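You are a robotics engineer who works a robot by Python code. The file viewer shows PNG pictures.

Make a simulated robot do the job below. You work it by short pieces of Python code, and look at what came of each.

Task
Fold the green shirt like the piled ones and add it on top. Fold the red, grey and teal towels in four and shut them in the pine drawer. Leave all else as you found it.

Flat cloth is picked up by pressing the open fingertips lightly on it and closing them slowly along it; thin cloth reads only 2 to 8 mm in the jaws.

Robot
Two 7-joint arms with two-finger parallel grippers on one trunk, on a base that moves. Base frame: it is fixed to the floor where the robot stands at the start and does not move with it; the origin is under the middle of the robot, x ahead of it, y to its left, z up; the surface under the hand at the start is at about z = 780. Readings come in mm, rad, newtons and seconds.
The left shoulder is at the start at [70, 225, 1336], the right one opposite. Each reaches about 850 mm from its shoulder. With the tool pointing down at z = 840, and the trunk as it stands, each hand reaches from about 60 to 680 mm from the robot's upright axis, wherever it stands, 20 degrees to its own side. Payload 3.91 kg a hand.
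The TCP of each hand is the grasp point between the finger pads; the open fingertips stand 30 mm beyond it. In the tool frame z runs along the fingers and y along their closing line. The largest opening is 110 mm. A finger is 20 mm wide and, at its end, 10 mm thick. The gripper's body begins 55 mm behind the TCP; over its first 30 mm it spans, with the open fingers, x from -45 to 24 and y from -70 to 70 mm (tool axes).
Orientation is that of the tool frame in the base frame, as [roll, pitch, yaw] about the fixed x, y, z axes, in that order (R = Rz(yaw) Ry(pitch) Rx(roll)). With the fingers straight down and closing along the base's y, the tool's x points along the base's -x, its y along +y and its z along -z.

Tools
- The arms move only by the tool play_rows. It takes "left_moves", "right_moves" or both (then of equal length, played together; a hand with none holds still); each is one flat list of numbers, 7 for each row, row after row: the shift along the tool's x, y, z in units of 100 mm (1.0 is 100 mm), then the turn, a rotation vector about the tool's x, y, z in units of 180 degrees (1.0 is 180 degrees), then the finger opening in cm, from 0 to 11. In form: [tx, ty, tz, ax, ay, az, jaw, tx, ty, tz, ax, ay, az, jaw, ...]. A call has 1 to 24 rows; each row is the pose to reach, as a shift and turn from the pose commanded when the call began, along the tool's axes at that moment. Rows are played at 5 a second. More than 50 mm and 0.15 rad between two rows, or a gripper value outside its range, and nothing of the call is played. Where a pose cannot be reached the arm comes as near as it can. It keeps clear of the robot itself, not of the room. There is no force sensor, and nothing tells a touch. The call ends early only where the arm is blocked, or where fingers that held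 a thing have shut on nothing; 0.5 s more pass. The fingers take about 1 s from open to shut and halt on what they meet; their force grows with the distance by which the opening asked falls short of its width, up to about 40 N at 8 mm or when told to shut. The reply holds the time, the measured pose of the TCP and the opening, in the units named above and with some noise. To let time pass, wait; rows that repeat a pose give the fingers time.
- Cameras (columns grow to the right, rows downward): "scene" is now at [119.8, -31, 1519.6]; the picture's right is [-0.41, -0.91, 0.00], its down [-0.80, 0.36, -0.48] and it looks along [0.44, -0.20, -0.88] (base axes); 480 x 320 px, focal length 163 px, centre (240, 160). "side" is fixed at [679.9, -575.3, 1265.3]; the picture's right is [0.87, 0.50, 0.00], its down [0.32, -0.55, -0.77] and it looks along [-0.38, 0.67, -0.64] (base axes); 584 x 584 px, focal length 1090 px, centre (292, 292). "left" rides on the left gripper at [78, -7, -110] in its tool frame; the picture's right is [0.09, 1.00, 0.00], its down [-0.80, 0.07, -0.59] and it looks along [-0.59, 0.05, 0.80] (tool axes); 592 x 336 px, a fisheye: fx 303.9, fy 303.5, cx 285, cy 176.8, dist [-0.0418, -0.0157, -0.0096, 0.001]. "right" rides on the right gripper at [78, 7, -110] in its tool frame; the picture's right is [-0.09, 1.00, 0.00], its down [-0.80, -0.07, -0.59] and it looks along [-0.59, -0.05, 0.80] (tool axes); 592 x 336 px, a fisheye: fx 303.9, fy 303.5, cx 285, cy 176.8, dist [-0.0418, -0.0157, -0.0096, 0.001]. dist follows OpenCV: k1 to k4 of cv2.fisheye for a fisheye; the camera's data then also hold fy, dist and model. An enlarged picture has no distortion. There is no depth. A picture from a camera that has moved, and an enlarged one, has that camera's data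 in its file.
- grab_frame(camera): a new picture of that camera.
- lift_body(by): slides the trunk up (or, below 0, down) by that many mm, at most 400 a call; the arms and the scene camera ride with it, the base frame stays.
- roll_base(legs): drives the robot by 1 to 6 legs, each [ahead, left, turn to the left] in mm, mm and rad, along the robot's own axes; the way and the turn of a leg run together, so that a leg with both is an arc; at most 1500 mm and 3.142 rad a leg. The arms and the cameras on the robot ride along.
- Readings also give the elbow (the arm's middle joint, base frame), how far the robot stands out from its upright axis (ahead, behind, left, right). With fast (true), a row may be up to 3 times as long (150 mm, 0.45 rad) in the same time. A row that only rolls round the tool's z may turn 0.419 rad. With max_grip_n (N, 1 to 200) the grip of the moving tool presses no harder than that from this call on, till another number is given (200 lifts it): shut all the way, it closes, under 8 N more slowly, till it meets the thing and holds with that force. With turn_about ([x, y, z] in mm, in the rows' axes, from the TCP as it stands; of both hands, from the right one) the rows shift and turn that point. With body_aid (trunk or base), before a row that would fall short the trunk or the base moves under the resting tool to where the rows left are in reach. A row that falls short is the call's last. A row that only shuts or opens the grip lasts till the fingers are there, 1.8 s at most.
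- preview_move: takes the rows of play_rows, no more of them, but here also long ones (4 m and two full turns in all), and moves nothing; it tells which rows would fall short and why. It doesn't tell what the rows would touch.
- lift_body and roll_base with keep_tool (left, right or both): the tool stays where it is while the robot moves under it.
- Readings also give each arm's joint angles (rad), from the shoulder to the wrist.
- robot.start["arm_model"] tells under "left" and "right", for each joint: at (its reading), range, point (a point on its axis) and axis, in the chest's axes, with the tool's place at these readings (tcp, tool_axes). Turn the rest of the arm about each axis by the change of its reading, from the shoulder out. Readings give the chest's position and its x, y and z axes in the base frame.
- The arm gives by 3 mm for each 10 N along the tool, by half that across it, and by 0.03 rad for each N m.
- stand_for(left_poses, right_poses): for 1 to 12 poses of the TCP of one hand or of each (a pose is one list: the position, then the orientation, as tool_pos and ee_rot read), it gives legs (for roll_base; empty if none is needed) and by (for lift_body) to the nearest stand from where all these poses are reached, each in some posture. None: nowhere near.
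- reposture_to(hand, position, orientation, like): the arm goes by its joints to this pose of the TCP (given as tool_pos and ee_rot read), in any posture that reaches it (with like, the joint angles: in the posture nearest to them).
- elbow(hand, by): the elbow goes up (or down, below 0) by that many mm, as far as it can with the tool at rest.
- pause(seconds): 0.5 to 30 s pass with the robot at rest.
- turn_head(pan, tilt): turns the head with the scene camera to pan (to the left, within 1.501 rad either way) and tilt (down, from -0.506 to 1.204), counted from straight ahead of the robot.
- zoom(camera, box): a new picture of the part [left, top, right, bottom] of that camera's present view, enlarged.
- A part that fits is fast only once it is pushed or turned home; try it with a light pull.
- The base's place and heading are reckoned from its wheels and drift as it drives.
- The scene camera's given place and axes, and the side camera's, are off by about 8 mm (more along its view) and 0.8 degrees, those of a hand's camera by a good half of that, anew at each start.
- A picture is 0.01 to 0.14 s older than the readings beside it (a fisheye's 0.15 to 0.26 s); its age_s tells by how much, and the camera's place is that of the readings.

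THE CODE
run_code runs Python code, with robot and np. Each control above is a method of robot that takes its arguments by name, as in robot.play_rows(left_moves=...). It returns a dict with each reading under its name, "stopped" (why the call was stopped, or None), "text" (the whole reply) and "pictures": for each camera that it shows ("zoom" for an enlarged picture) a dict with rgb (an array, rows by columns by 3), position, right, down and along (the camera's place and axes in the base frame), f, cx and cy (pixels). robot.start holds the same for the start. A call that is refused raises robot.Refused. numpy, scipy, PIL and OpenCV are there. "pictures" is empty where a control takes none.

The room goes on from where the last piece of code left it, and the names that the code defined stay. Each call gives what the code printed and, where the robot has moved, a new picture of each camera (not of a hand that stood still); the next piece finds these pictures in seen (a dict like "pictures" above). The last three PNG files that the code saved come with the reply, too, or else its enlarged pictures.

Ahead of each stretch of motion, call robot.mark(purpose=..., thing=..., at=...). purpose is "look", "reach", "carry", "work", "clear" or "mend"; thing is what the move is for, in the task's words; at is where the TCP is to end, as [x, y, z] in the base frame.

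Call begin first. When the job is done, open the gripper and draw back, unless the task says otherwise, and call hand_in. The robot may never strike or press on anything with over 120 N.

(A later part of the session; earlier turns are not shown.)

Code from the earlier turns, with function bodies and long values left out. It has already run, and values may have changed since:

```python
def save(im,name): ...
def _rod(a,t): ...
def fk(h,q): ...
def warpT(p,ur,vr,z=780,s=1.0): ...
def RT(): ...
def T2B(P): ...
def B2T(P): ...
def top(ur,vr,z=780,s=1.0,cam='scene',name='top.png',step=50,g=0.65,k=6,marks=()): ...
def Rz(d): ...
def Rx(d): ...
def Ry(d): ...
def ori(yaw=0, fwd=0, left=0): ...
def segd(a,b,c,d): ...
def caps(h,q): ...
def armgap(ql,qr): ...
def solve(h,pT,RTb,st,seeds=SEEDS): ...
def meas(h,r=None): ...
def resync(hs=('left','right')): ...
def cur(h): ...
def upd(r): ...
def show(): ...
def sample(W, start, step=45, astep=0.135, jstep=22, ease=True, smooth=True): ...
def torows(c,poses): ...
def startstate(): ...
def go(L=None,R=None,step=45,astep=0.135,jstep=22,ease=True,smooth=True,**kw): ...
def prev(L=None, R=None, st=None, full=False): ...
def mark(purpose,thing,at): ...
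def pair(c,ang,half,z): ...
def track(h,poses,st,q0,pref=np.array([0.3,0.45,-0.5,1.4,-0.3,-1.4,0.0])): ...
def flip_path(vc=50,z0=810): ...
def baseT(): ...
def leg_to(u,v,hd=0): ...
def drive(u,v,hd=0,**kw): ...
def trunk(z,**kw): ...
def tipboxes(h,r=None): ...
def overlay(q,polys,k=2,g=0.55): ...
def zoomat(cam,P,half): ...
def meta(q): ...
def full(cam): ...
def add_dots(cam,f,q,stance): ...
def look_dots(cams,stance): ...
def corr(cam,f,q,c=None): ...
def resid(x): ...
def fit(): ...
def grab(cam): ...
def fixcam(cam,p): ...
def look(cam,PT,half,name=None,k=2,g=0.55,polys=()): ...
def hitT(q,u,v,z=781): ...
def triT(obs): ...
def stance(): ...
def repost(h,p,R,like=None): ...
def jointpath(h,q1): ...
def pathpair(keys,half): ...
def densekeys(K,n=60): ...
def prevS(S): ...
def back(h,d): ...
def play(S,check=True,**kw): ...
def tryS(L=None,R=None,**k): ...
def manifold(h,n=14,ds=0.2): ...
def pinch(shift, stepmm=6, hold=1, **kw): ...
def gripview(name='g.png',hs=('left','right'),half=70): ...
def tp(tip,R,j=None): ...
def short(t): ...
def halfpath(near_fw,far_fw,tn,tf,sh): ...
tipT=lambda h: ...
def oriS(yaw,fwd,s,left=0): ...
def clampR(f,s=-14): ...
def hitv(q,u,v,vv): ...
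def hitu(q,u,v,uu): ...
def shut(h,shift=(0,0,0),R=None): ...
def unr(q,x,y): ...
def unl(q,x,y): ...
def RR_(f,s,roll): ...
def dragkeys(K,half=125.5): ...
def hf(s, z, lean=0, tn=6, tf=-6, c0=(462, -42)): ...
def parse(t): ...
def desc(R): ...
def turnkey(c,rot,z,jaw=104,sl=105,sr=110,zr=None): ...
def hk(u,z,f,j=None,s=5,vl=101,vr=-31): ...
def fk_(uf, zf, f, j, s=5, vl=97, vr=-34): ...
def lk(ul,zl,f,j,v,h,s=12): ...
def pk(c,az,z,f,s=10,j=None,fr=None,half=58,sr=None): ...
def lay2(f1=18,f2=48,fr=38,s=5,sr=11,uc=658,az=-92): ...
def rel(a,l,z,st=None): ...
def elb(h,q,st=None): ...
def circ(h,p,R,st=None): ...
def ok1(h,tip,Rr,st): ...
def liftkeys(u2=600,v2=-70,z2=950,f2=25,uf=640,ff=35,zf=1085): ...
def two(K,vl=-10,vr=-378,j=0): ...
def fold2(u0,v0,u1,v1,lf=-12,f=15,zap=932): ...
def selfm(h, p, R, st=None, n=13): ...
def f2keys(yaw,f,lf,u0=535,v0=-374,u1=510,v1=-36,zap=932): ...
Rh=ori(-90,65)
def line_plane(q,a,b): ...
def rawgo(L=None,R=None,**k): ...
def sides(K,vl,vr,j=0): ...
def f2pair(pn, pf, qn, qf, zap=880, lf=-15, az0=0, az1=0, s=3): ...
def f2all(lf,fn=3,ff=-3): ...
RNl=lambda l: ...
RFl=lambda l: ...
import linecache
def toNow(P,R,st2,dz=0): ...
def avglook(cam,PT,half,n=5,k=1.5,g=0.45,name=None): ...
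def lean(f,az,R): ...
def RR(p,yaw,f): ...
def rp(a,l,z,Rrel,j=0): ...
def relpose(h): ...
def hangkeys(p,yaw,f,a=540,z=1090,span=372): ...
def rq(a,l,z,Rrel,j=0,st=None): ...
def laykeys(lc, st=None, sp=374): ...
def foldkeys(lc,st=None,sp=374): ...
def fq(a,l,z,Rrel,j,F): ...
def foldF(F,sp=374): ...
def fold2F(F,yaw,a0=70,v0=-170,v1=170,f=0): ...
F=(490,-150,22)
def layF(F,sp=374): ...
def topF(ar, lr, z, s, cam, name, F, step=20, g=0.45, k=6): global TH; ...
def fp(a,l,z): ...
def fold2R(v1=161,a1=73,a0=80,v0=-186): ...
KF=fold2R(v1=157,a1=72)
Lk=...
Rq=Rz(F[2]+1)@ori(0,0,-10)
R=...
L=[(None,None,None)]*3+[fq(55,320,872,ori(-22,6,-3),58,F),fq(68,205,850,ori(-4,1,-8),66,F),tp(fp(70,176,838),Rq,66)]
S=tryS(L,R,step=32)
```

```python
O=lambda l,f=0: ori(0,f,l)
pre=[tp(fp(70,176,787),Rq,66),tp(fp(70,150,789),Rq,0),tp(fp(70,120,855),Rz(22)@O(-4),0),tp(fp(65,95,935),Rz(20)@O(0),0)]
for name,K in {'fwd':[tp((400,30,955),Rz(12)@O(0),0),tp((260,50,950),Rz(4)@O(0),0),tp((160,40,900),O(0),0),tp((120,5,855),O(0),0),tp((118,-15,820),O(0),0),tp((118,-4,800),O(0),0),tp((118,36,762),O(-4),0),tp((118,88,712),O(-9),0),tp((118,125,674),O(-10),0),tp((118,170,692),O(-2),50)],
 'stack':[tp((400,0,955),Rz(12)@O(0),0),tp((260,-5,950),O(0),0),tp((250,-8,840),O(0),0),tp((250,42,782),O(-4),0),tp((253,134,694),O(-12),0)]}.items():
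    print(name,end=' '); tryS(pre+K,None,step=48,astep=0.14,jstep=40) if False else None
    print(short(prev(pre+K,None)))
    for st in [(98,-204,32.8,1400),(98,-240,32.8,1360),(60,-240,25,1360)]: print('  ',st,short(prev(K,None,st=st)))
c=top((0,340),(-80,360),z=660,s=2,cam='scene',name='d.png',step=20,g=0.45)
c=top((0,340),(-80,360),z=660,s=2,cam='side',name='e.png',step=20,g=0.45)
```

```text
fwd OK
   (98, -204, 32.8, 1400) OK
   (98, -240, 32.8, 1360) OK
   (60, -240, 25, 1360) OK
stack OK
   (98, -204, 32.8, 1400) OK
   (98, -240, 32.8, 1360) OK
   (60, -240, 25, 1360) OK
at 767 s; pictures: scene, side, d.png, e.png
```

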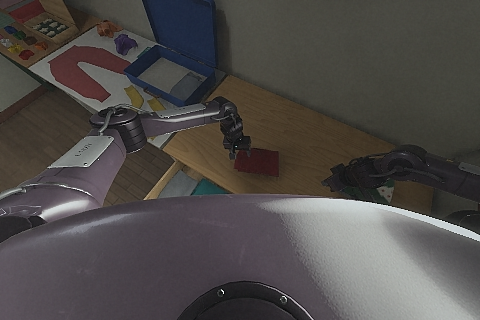

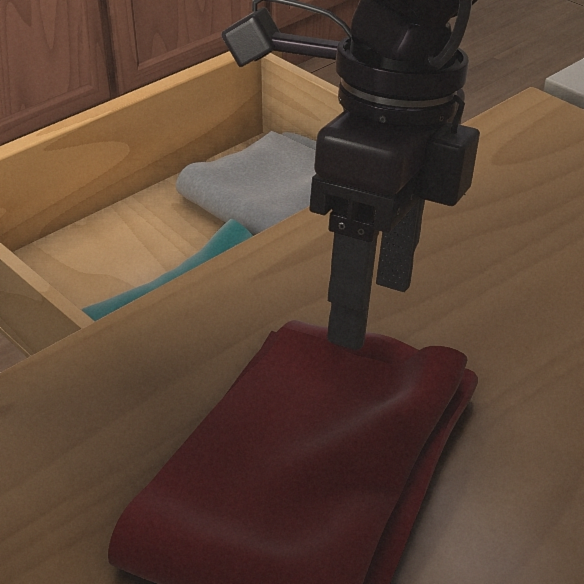

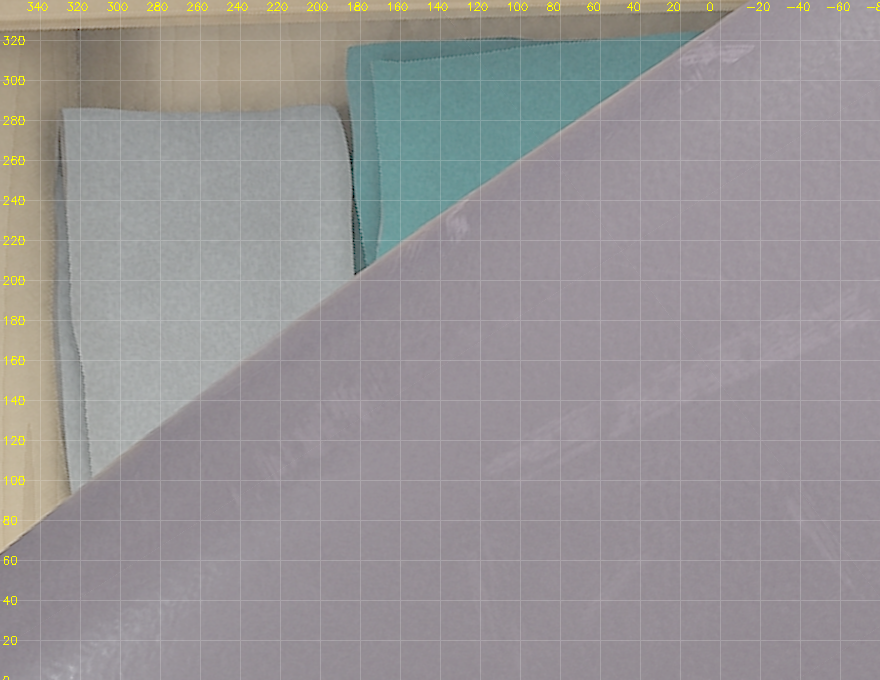

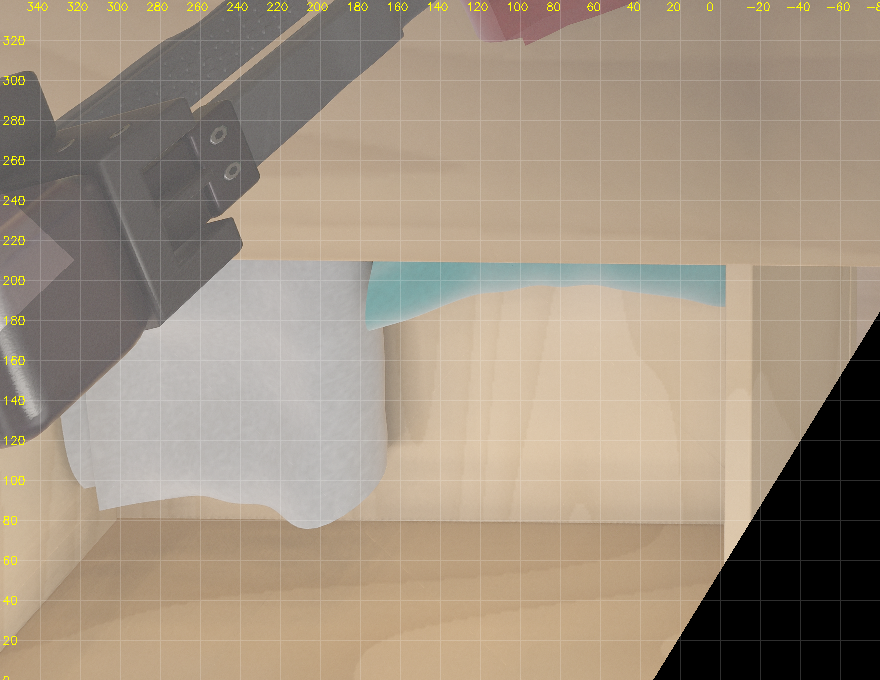

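```python
go([tp(fp(71,175,808),Rq,66),tp(fp(71,175,787.3),Rq,66)],None,step=18); show()
g0=look('left',tipT('left'),110,None,k=1,g=0.45)
yv=Rq[:,1]*np.sign(Rq[1,1]); yh=np.array([yv[0],yv[1],0])/np.hypot(yv[0],yv[1])
pinch({'left':-26*yh+[0,0,1.5]},stepmm=7); show()
g=look('left',tipT('left'),110,None,k=1,g=0.45)
save(np.hstack([g0['im'],g['im']]),'a.png')
qs2=look('side',tipT('left'),130,'b.png',k=1.3,g=0.5)
```

```text
left T [488.4  43.  817.5] d [ 0.1 -0.7  0.7] jaw 66.3 q [1.035, 0.183, -1.714, 1.073, -0.986, -0.211, 2.211]
right T [ 537.1 -336.5  949.8] d [ 0.3 -0.5  0.5] jaw 42.1 q [1.18, 1.637, -1.868, 2.276, -0.81, -0.536, 1.487]
t 768.7 base [  98. -204.] 32.8 chest z 1359.7 out [540.0, 260.0, 330.0, 600.0]
left T [498.6  20.8 821.5] d [0.2 1.1 3.2] jaw 12.5 q [1.03, 0.124, -1.698, 1.038, -0.998, -0.227, 2.229]
right T [ 537.1 -337.1  949.2] d [ 0.3 -1.1 -0.1] jaw 42.1 q [1.178, 1.637, -1.869, 2.272, -0.805, -0.534, 1.484]
t 771.8 base [  98. -204.] 32.8 chest z 1359.7 out [540.0, 260.0, 310.0, 600.0]
at 772 s; pictures: scene, left, side, a.png, b.png
```

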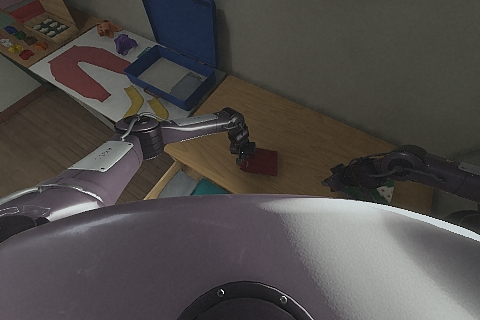

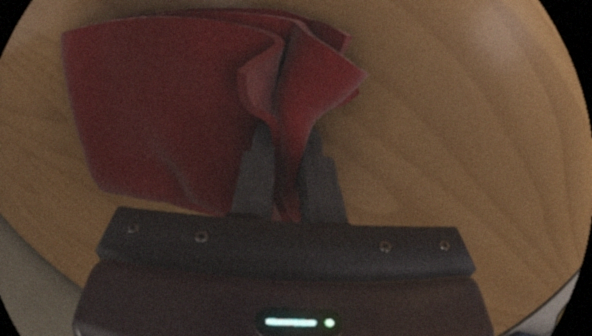

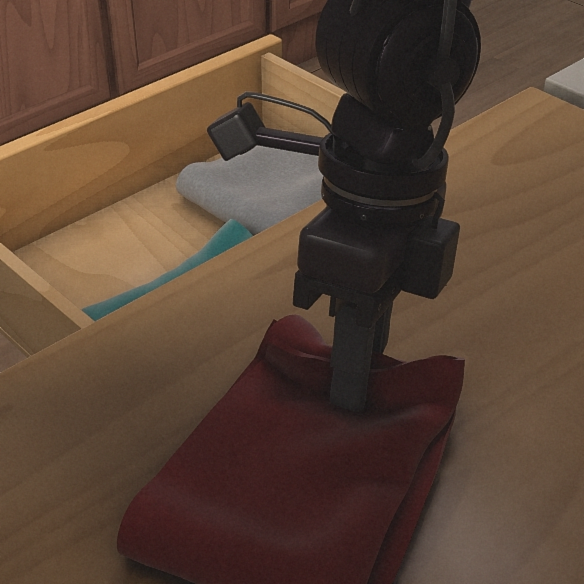

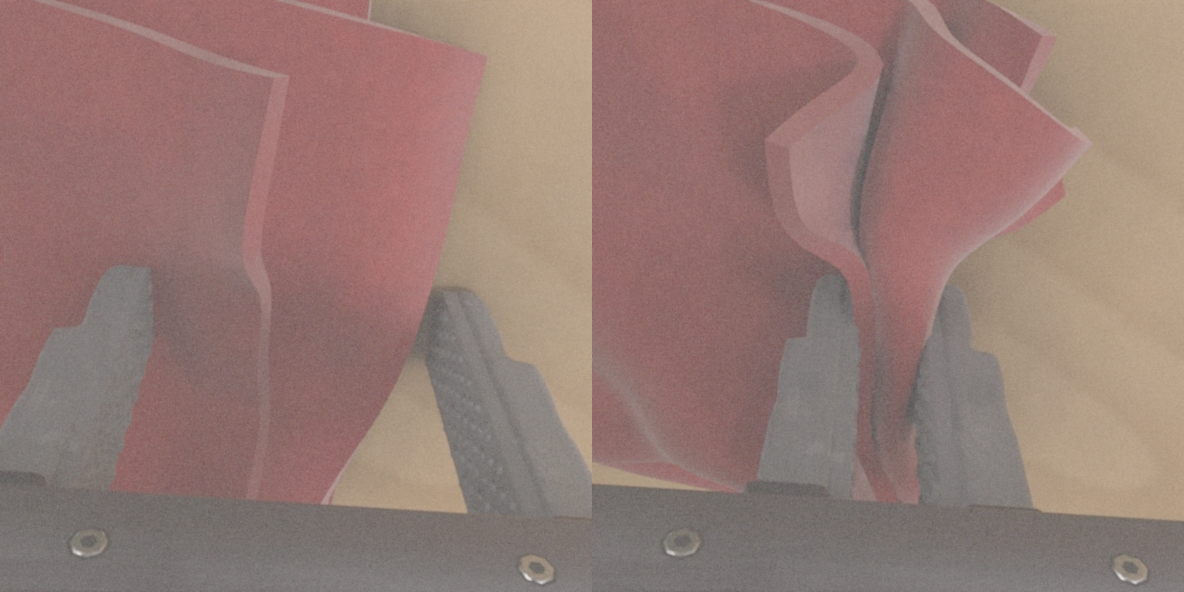

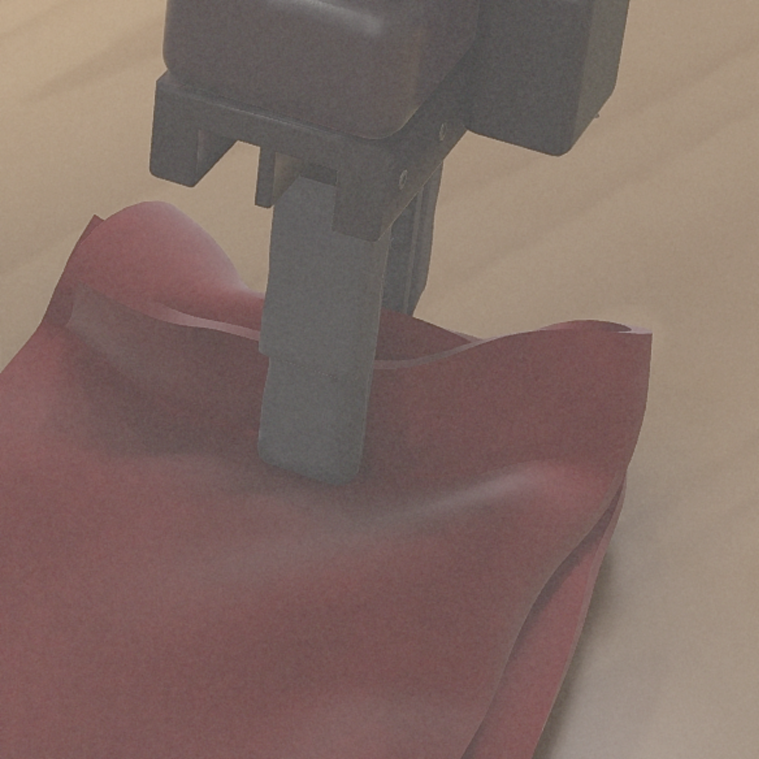

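```python
mark('carry','red towel',(115,130,703))
go([tp(fp(71,146,810),Rz(23)@O(-8),0),tp(fp(70,120,856),Rz(22)@O(-4),0)],None,step=16); show()
g=look('left',tipT('left'),168,'a.png',k=1.3,g=0.45)
qs2=look('side',tipT('left')-[0,0,30],170,'b.png',k=1.3,g=0.5)
qs=look('scene',fp(70,110,820),40,'c.png',k=2,g=0.45)
```

```text
left T [509.1 -11.1 886.1] d [-0.1 -0.6  0.2] jaw 12.1 q [1.14, 0.033, -1.669, 1.127, -1.218, -0.295, 2.431]
right T [ 537.5 -337.   949.2] d [ 0.7 -1.  -0.1] jaw 42.1 q [1.18, 1.639, -1.868, 2.278, -0.808, -0.536, 1.485]
t 773.5 base [  98. -204.] 32.8 chest z 1359.4 out [530.0, 260.0, 280.0, 600.0]
at 773 s; pictures: scene, left, side, a.png, b.png, c.png
```

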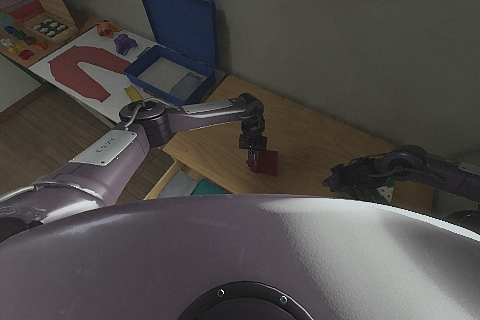

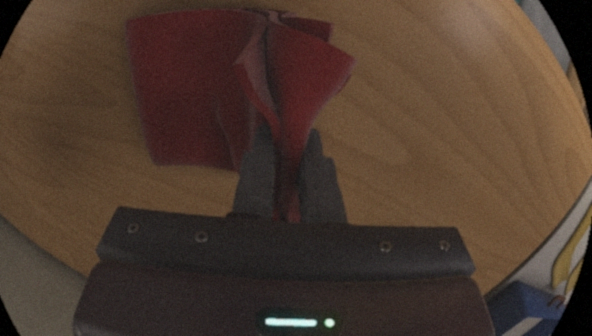

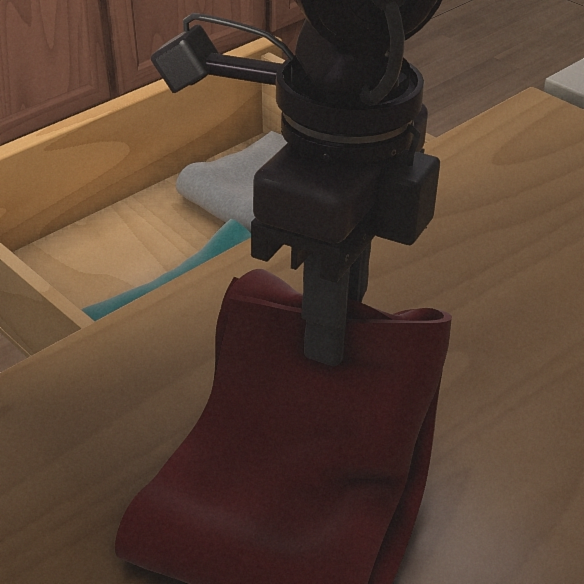

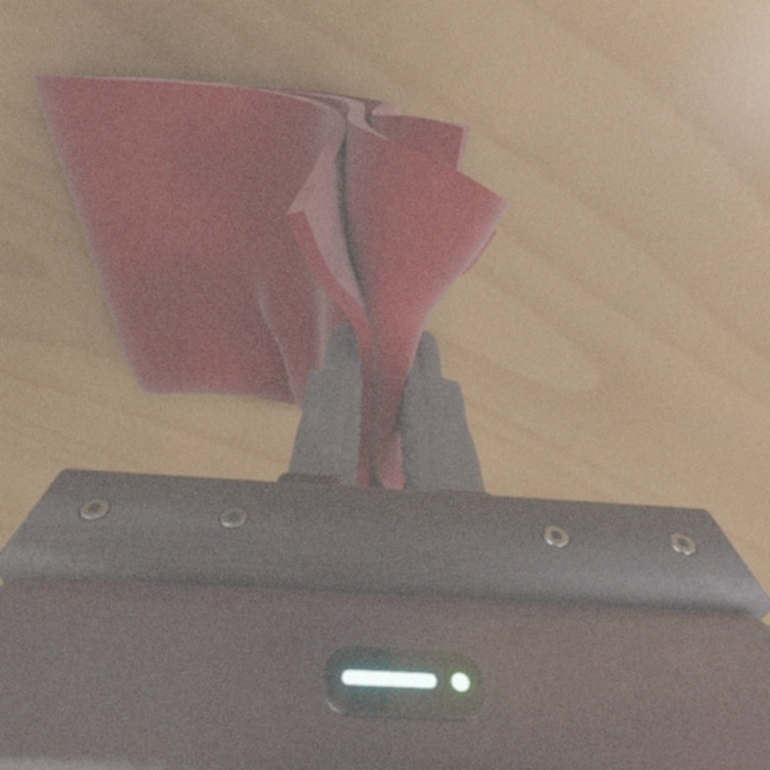

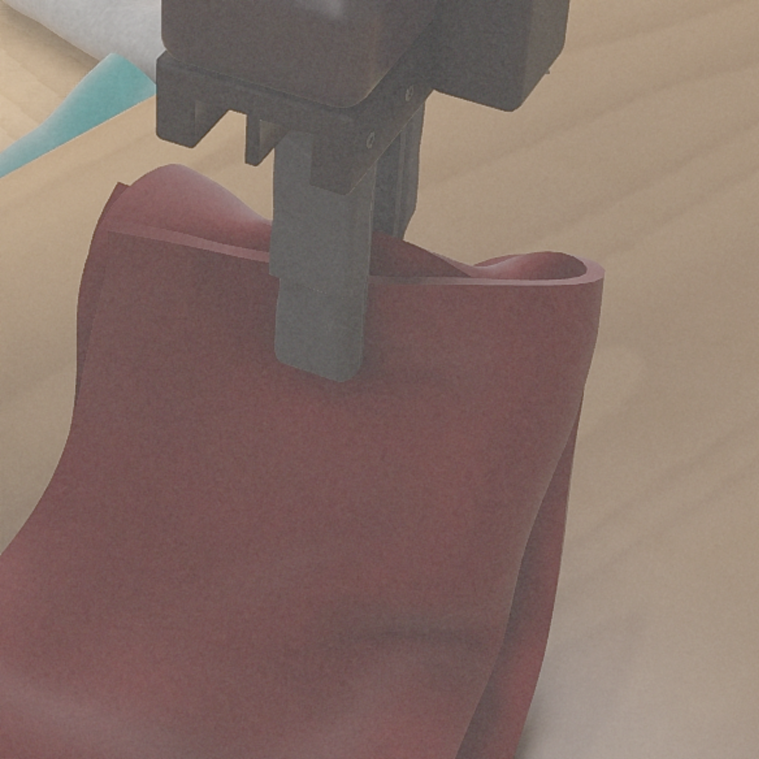

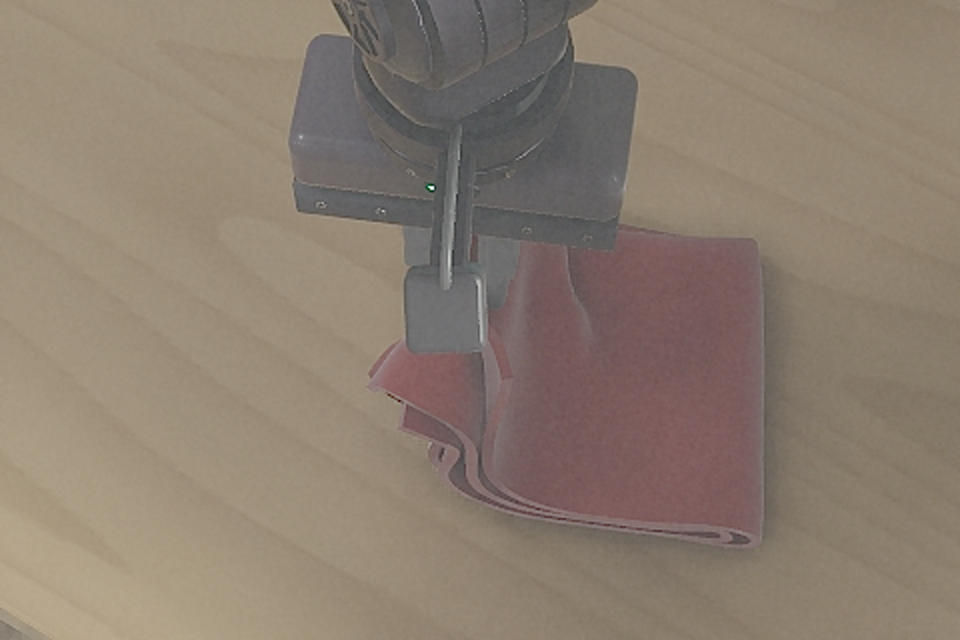

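```python
K=[tp(fp(65,92,935),Rz(20)@O(0),0),tp((400,20,957),Rz(12)@O(0),0),tp((238,50,952),Rz(3)@O(0),0),tp((150,42,905),O(0),0),tp((121,15,862),O(0),0)]
S=tryS(K,None,step=27); play(S); show()
g=look('left',tipT('left')-[0,0,60],168,'a.png',k=1.3,g=0.45)
qs2=look('side',tipT('left')-[0,0,90],170,'b.png',k=1.3,g=0.5)
```

```text
22 every row is in reach
left T [121.2  14.6 892.2] d [ 0.2 -0.4  0.2] jaw 11.7 q [1.045, 0.881, -2.203, 2.347, -0.911, -0.937, 2.244]
right T [ 537.3 -336.5  949.5] d [ 0.4 -0.5  0.2] jaw 42.1 q [1.182, 1.637, -1.866, 2.272, -0.812, -0.531, 1.487]
t 778.3 base [  98. -204.] 32.8 chest z 1358.9 out [330.0, 260.0, 520.0, 600.0]
at 779 s; pictures: scene, left, side, a.png, b.png
```

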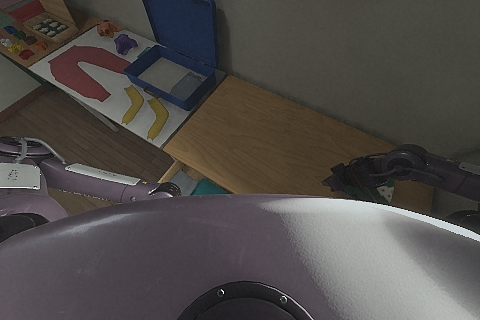

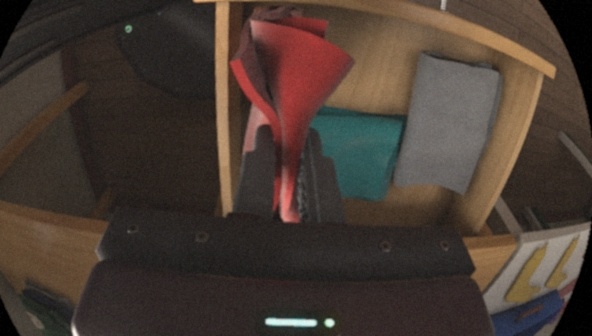

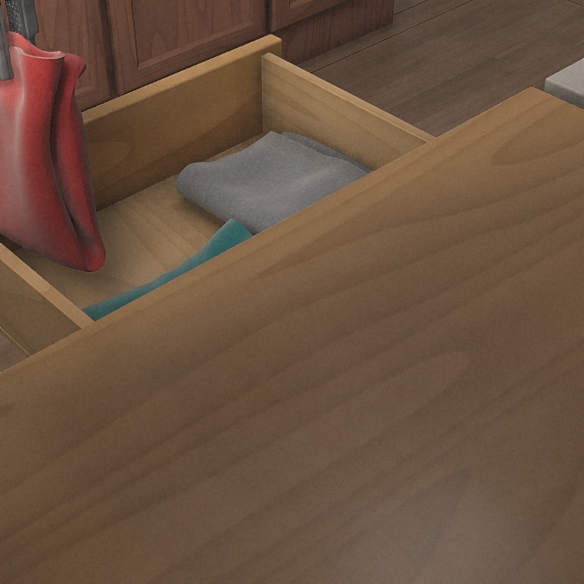

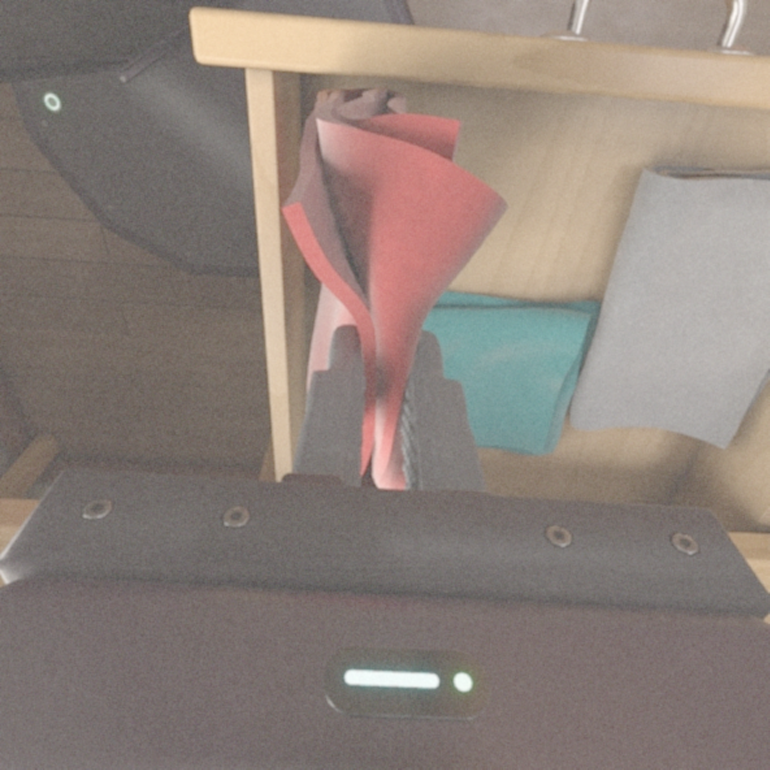

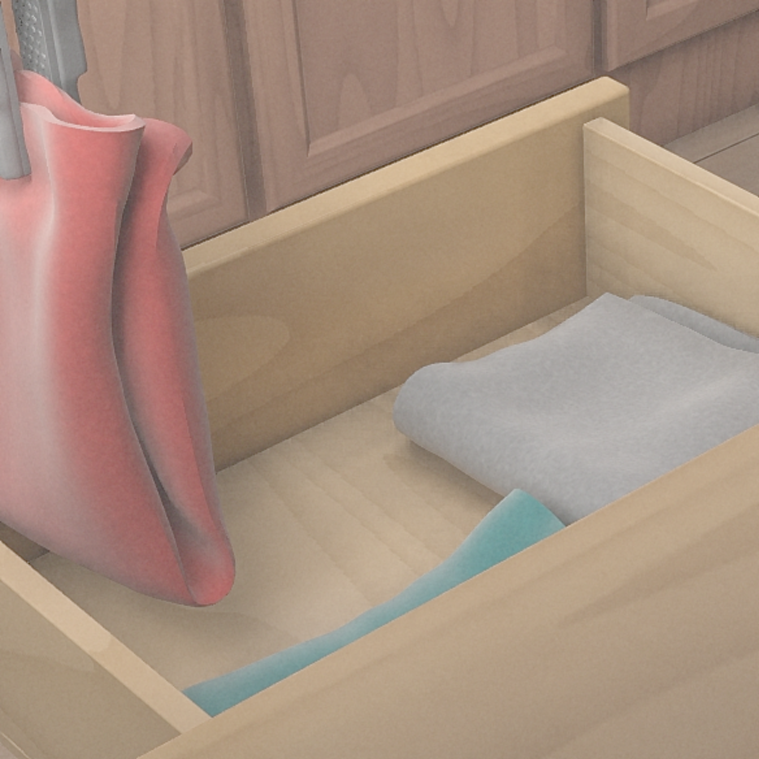

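```python
print('front top inner',hitT(g,400,80,744).round(),hitT(g,700,102,744).round())
print('right wall inner top',hitT(g,272,80,735).round(),hitT(g,288,450,735).round())
print('teal near',hitT(g,450,293,650).round(),hitT(g,590,301,655).round(), hitT(g,450,305,662).round())
print('grey right',hitT(g,640,180,662).round(),hitT(g,605,290,662).round())
print('red near-bottom',[hitT(g,355,90,z).round() for z in (700,730,780,850)])
print('red far-bottom',[hitT(qs2,210,604,z).round() for z in (690,700)])
```

```text
front top inner [ 51.  16. 744.] [ 48. 150. 744.]
right wall inner top [ 57. -41. 735.] [276. -38. 735.]
teal near [185.  72. 650.] [180. 176. 655.] [189.  71. 662.]
grey right [ 94. 177. 662.] [168. 180. 662.]
red near-bottom [array([ 59.,  -5., 700.]), array([ 57.,  -4., 730.]), array([ 54.,  -2., 780.]), array([ 50.,   1., 850.])]
red far-bottom [array([184.,  17., 690.]), array([195.,  11., 700.])]
at 779 s; pictures: none, as the robot has not moved
```

```python
K=[tp((120,-4,838),O(0),0),tp((120,-10,816),O(0),0),tp((120,0,798),O(0),0),tp((120,38,762),O(-4),0),tp((120,88,713),O(-9),0),tp((120,124,676),O(-11),0)]
S=tryS(K,None,step=20); play(S); show()
g=look('left',tipT('left'),168,'a.png',k=1.3,g=0.45)
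qs2=look('side',(120,70,680),150,'b.png',k=1.3,g=0.5)
b=top((30,260),(-60,240),z=660,s=3,cam='left',name='c.png',step=20,k=3,g=0.45)
```

```text
14 every row is in reach
left T [119.5 129.5 706.1] d [-0.5 -0.2  0.7] jaw 11.3 q [0.775, 0.929, -2.143, 1.571, -0.33, -0.255, 1.484]
right T [ 537.  -336.5  949.5] d [ 0.2 -0.5  0.2] jaw 42.1 q [1.18, 1.635, -1.869, 2.271, -0.806, -0.532, 1.484]
t 782.4 base [  98. -204.] 32.8 chest z 1360.0 out [330.0, 260.0, 530.0, 590.0]
at 782 s; pictures: scene, left, side, a.png, b.png, c.png
```

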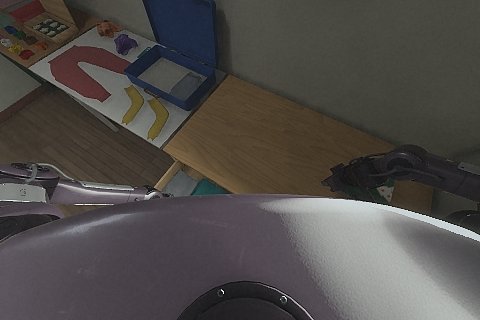

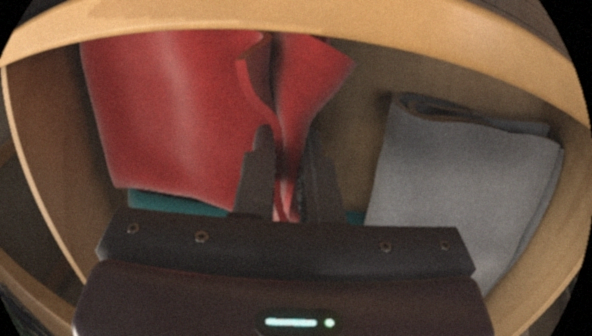

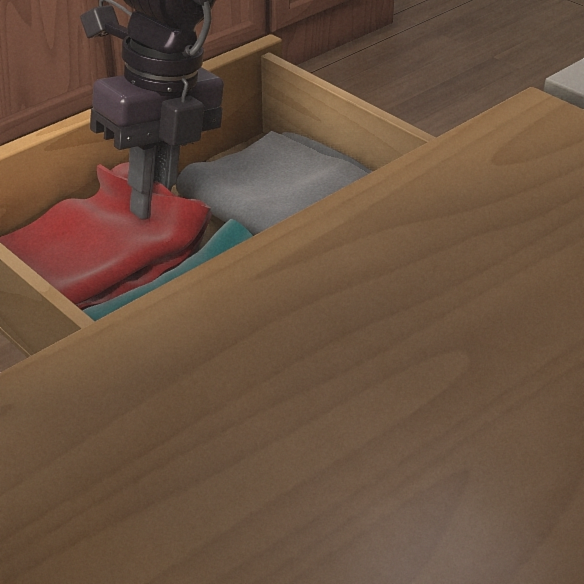

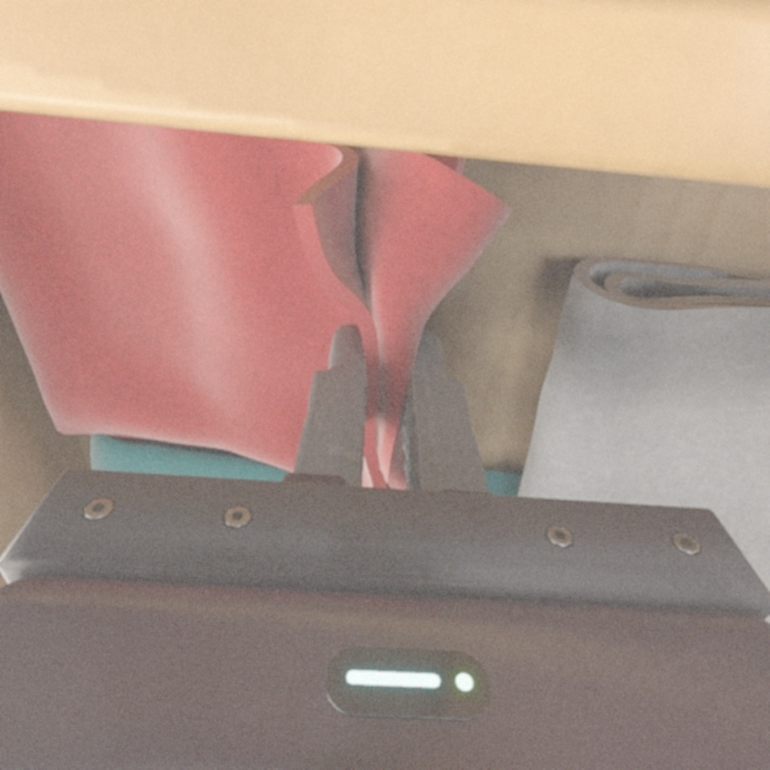

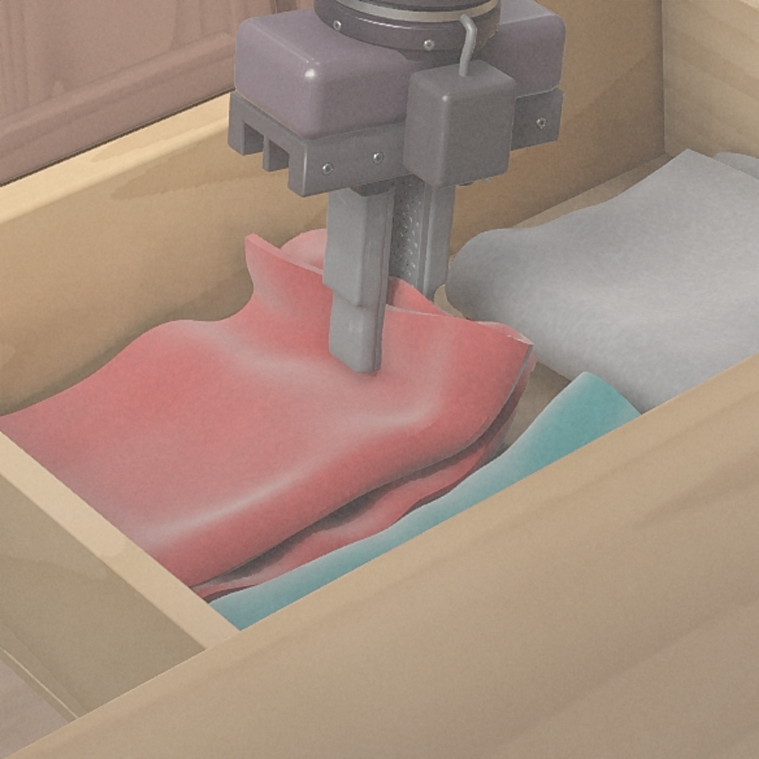

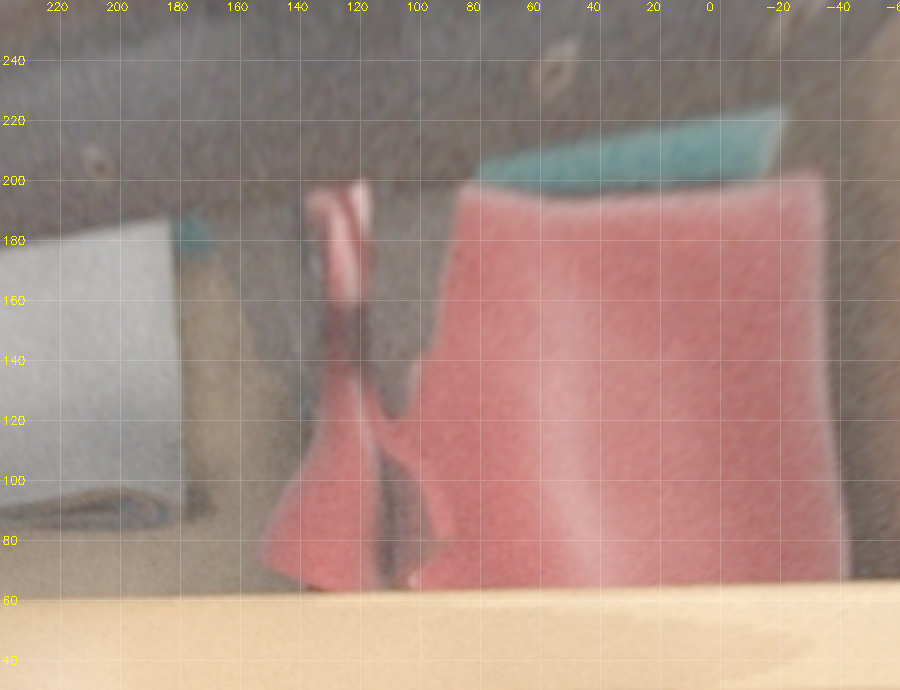

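```python
mark('clear','red towel',(100,150,860))
go([tp((120,129,676),O(-10),50)],None,jstep=45)
S=tryS([tp((120,146,682),O(-6),50),tp((120,168,692),O(-2),50),tp((118,168,750),O(0),48),tp((105,150,835),ori(-20,8),42)],None,step=22); play(S); show()
g=look('left',(170,100,660),168,'a.png',k=1.3,g=0.45)
qs2=look('side',(120,100,680),150,'b.png',k=1.3,g=0.5)
b=top((30,350),(-60,340),z=660,s=2.2,cam='left',name='c.png',step=20,k=3,g=0.45)
```

```text
10 every row is in reach
left T [101.2 149.5 864.8] d [ 0.4 -0.5  0.1] jaw 42.5 q [0.937, 1.511, -2.136, 2.218, -0.305, -0.592, 0.876]
right T [ 537.1 -336.2  949.6] d [ 0.2 -0.2  0.3] jaw 42.1 q [1.182, 1.634, -1.868, 2.269, -0.81, -0.531, 1.487]
t 786.6 base [  98. -204.] 32.8 chest z 1359.5 out [330.0, 260.0, 590.0, 590.0]
at 787 s; pictures: scene, left, side, a.png, b.png, c.png
```

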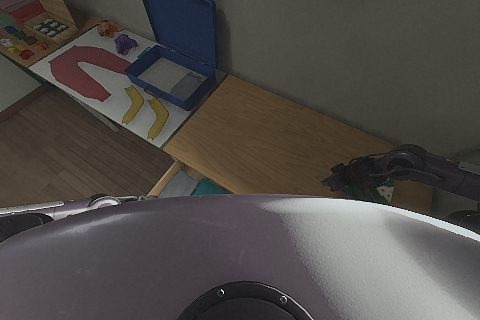

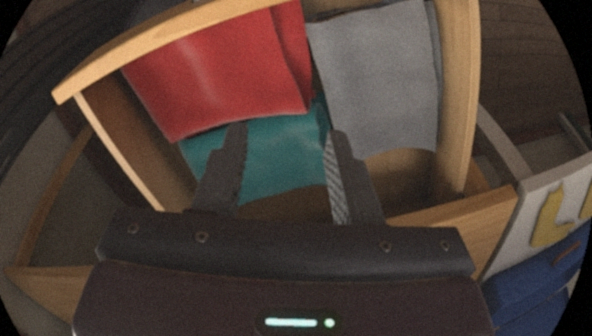

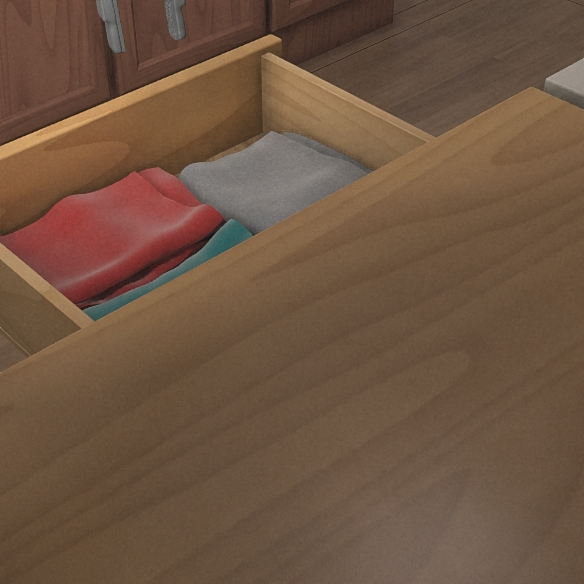

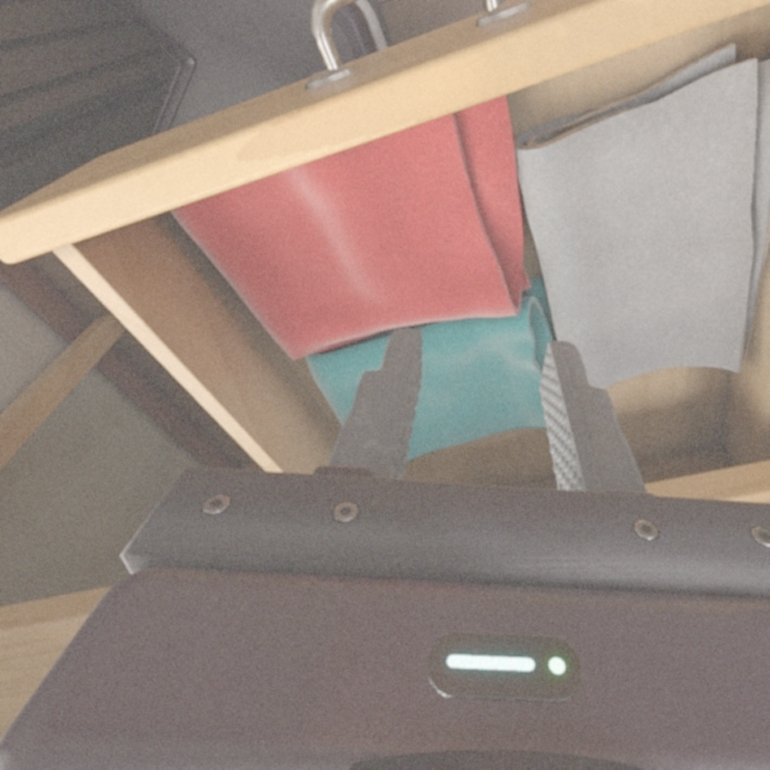

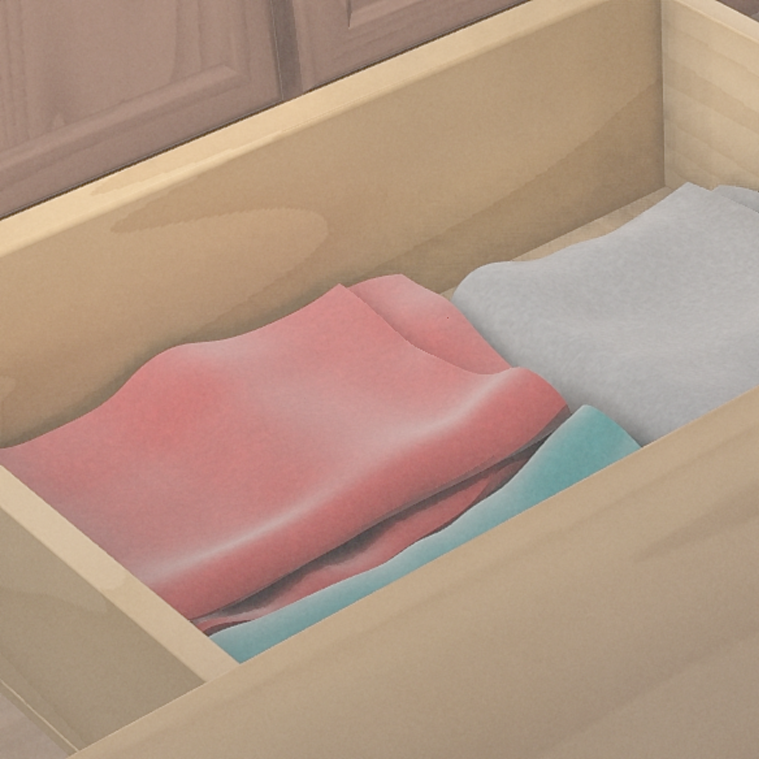

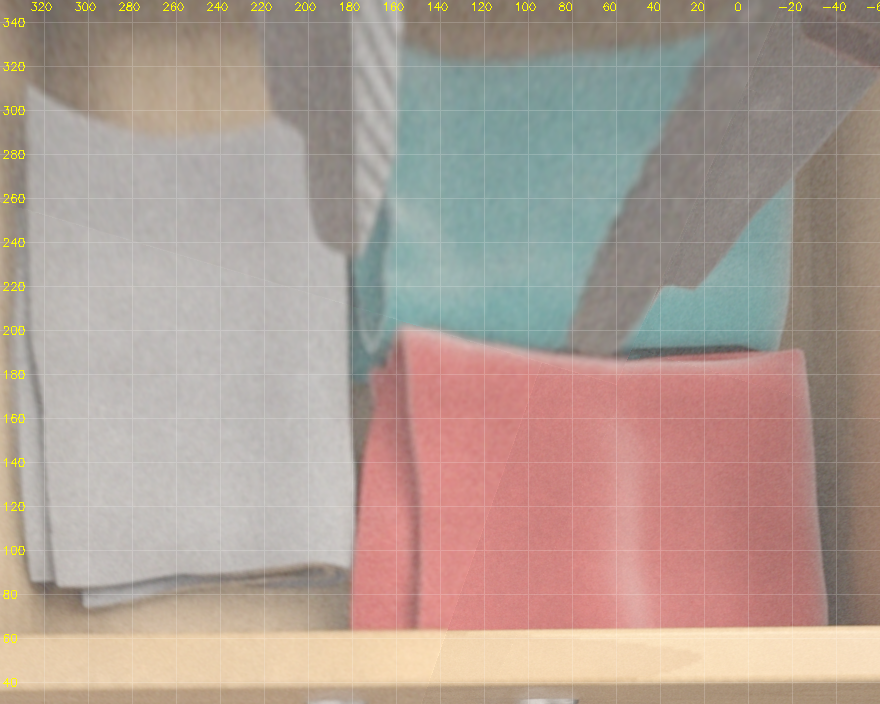

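```python
QD=avglook('side',(110,70,670),95,n=3,k=1.6,name='b.png')
QL=avglook('left',(120,70,670),110,n=3,k=1.5,name='a.png')
for px in [(0,448),(100,403),(165,345),(240,335),(340,284)]:
    print(px,hitu(qs2,px[0],px[1],60).round() if True else None)
```

```text
(0, 448) [ 60.  -2. 668.]
(100, 403) [ 60.  40. 667.]
(165, 345) [ 60.  71. 679.]
(240, 335) [ 60. 103. 668.]
(340, 284) [ 60. 150. 670.]
at 787 s; pictures: b.png, a.png
```

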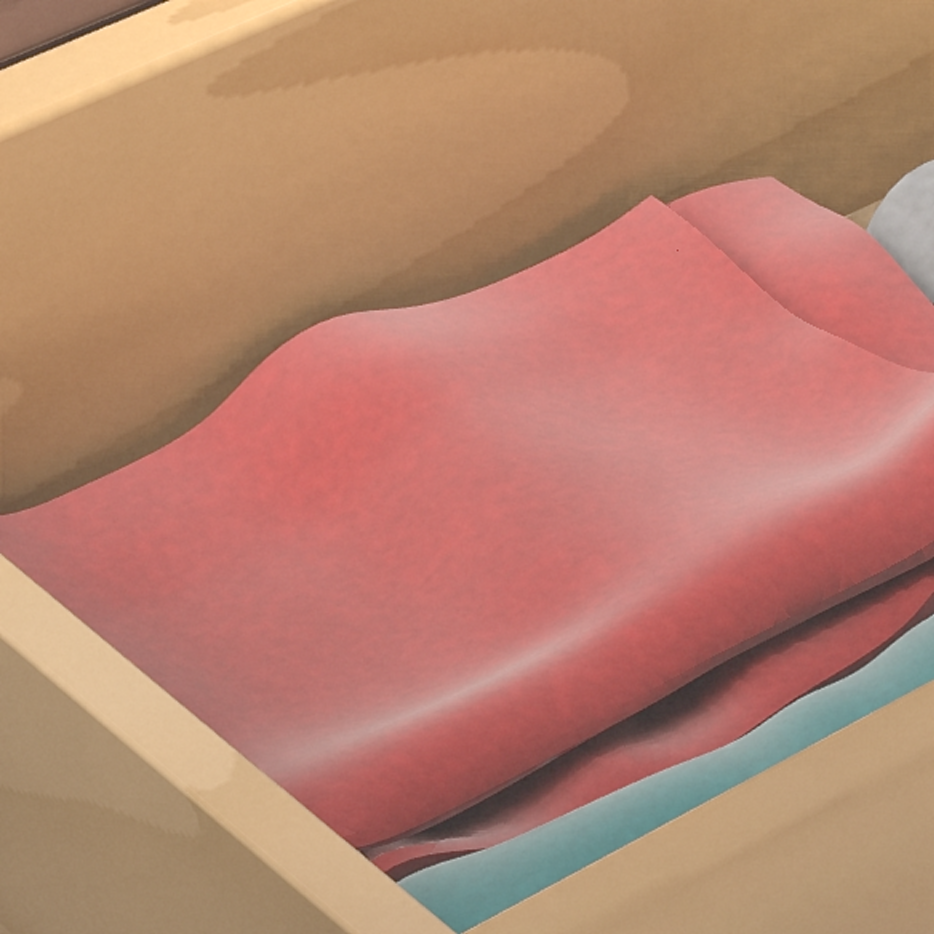

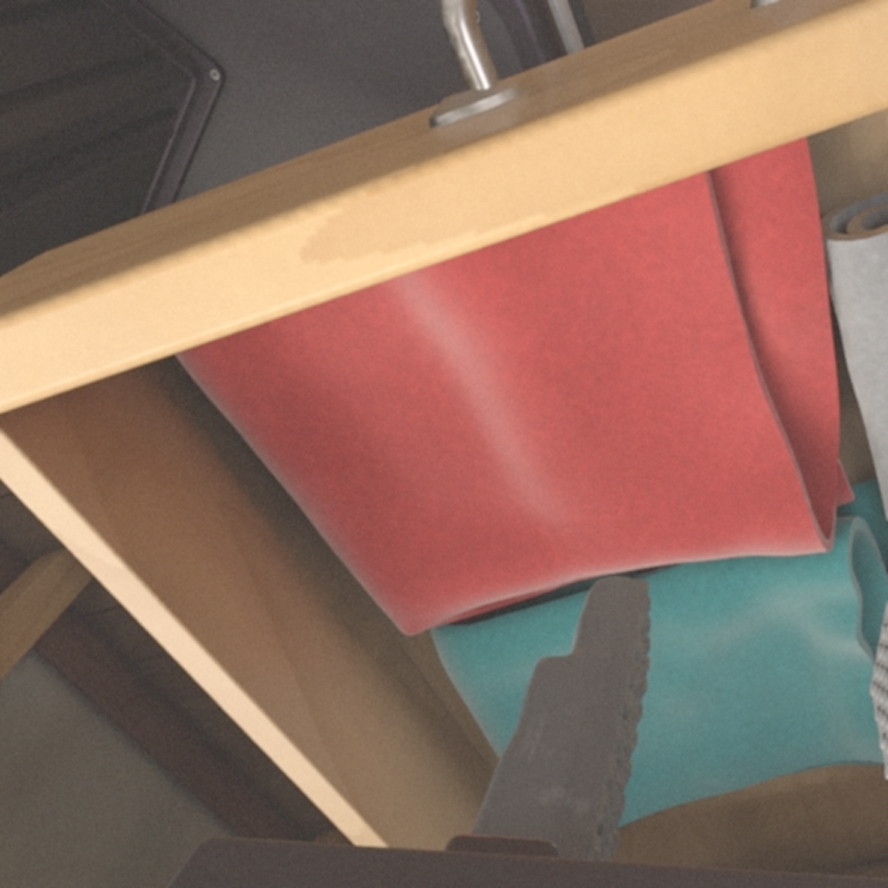

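```python
ps=grab('side'); print('cabinet foot',hitT(ps,310,72,0).round(),hitT(ps,392,25,0).round())
K=[tp((45,150,832),ori(-55,25),38),tp((-22,148,790),ori(-85,48),35),tp((-24,140,704),Rh,34)]
S=tryS(K,None,step=35)
print(short(prev(K+[tp((11.5,139.2,687.8),Rh,34),tp((100,141,687.8),Rh,0),tp((200,142.5,687.8),Rh,0),tp((300,144,687.8),Rh,0),tp((262,144,703),Rh,34),tp((200,160,800),ori(-85,45),50)],None)))
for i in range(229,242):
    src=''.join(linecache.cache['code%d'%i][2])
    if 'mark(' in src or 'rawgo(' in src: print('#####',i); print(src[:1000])
```

```text
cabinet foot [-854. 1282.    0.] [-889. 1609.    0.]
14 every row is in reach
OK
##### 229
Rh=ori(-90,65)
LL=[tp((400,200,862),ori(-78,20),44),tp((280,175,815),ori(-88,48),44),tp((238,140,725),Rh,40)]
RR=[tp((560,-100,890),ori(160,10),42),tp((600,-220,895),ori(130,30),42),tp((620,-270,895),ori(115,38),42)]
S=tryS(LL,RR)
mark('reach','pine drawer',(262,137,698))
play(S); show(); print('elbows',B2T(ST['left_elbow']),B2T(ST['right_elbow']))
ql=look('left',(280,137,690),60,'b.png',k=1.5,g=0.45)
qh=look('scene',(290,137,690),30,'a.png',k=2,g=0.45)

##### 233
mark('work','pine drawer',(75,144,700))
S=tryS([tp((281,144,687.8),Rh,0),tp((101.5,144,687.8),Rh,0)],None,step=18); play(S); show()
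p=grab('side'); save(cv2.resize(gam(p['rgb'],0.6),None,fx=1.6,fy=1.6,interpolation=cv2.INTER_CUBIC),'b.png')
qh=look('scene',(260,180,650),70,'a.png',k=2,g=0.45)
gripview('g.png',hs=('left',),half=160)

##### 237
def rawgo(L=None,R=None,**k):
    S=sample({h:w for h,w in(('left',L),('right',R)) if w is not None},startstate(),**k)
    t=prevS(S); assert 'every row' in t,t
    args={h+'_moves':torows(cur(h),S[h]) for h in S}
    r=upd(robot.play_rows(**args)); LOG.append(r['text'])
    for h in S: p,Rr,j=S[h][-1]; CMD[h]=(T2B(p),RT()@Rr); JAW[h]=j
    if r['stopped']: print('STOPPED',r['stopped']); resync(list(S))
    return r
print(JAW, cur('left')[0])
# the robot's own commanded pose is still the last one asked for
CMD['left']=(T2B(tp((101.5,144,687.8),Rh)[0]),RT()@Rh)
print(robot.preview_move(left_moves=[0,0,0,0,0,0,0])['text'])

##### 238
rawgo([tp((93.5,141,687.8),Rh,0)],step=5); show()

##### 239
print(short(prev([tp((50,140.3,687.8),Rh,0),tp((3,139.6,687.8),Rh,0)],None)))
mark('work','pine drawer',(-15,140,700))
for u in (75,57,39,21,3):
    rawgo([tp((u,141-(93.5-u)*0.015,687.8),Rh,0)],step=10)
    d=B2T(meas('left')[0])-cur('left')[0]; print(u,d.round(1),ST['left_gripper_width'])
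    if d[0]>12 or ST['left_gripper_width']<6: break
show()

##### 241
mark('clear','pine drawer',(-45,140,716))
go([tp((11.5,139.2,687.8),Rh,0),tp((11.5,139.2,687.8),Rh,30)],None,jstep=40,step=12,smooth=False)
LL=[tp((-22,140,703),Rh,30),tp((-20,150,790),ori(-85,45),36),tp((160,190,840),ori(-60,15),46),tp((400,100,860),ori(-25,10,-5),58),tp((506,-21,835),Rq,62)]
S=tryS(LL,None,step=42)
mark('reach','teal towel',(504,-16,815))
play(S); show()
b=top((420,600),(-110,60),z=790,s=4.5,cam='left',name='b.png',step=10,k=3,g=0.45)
at 787 s; pictures: scene, side
```

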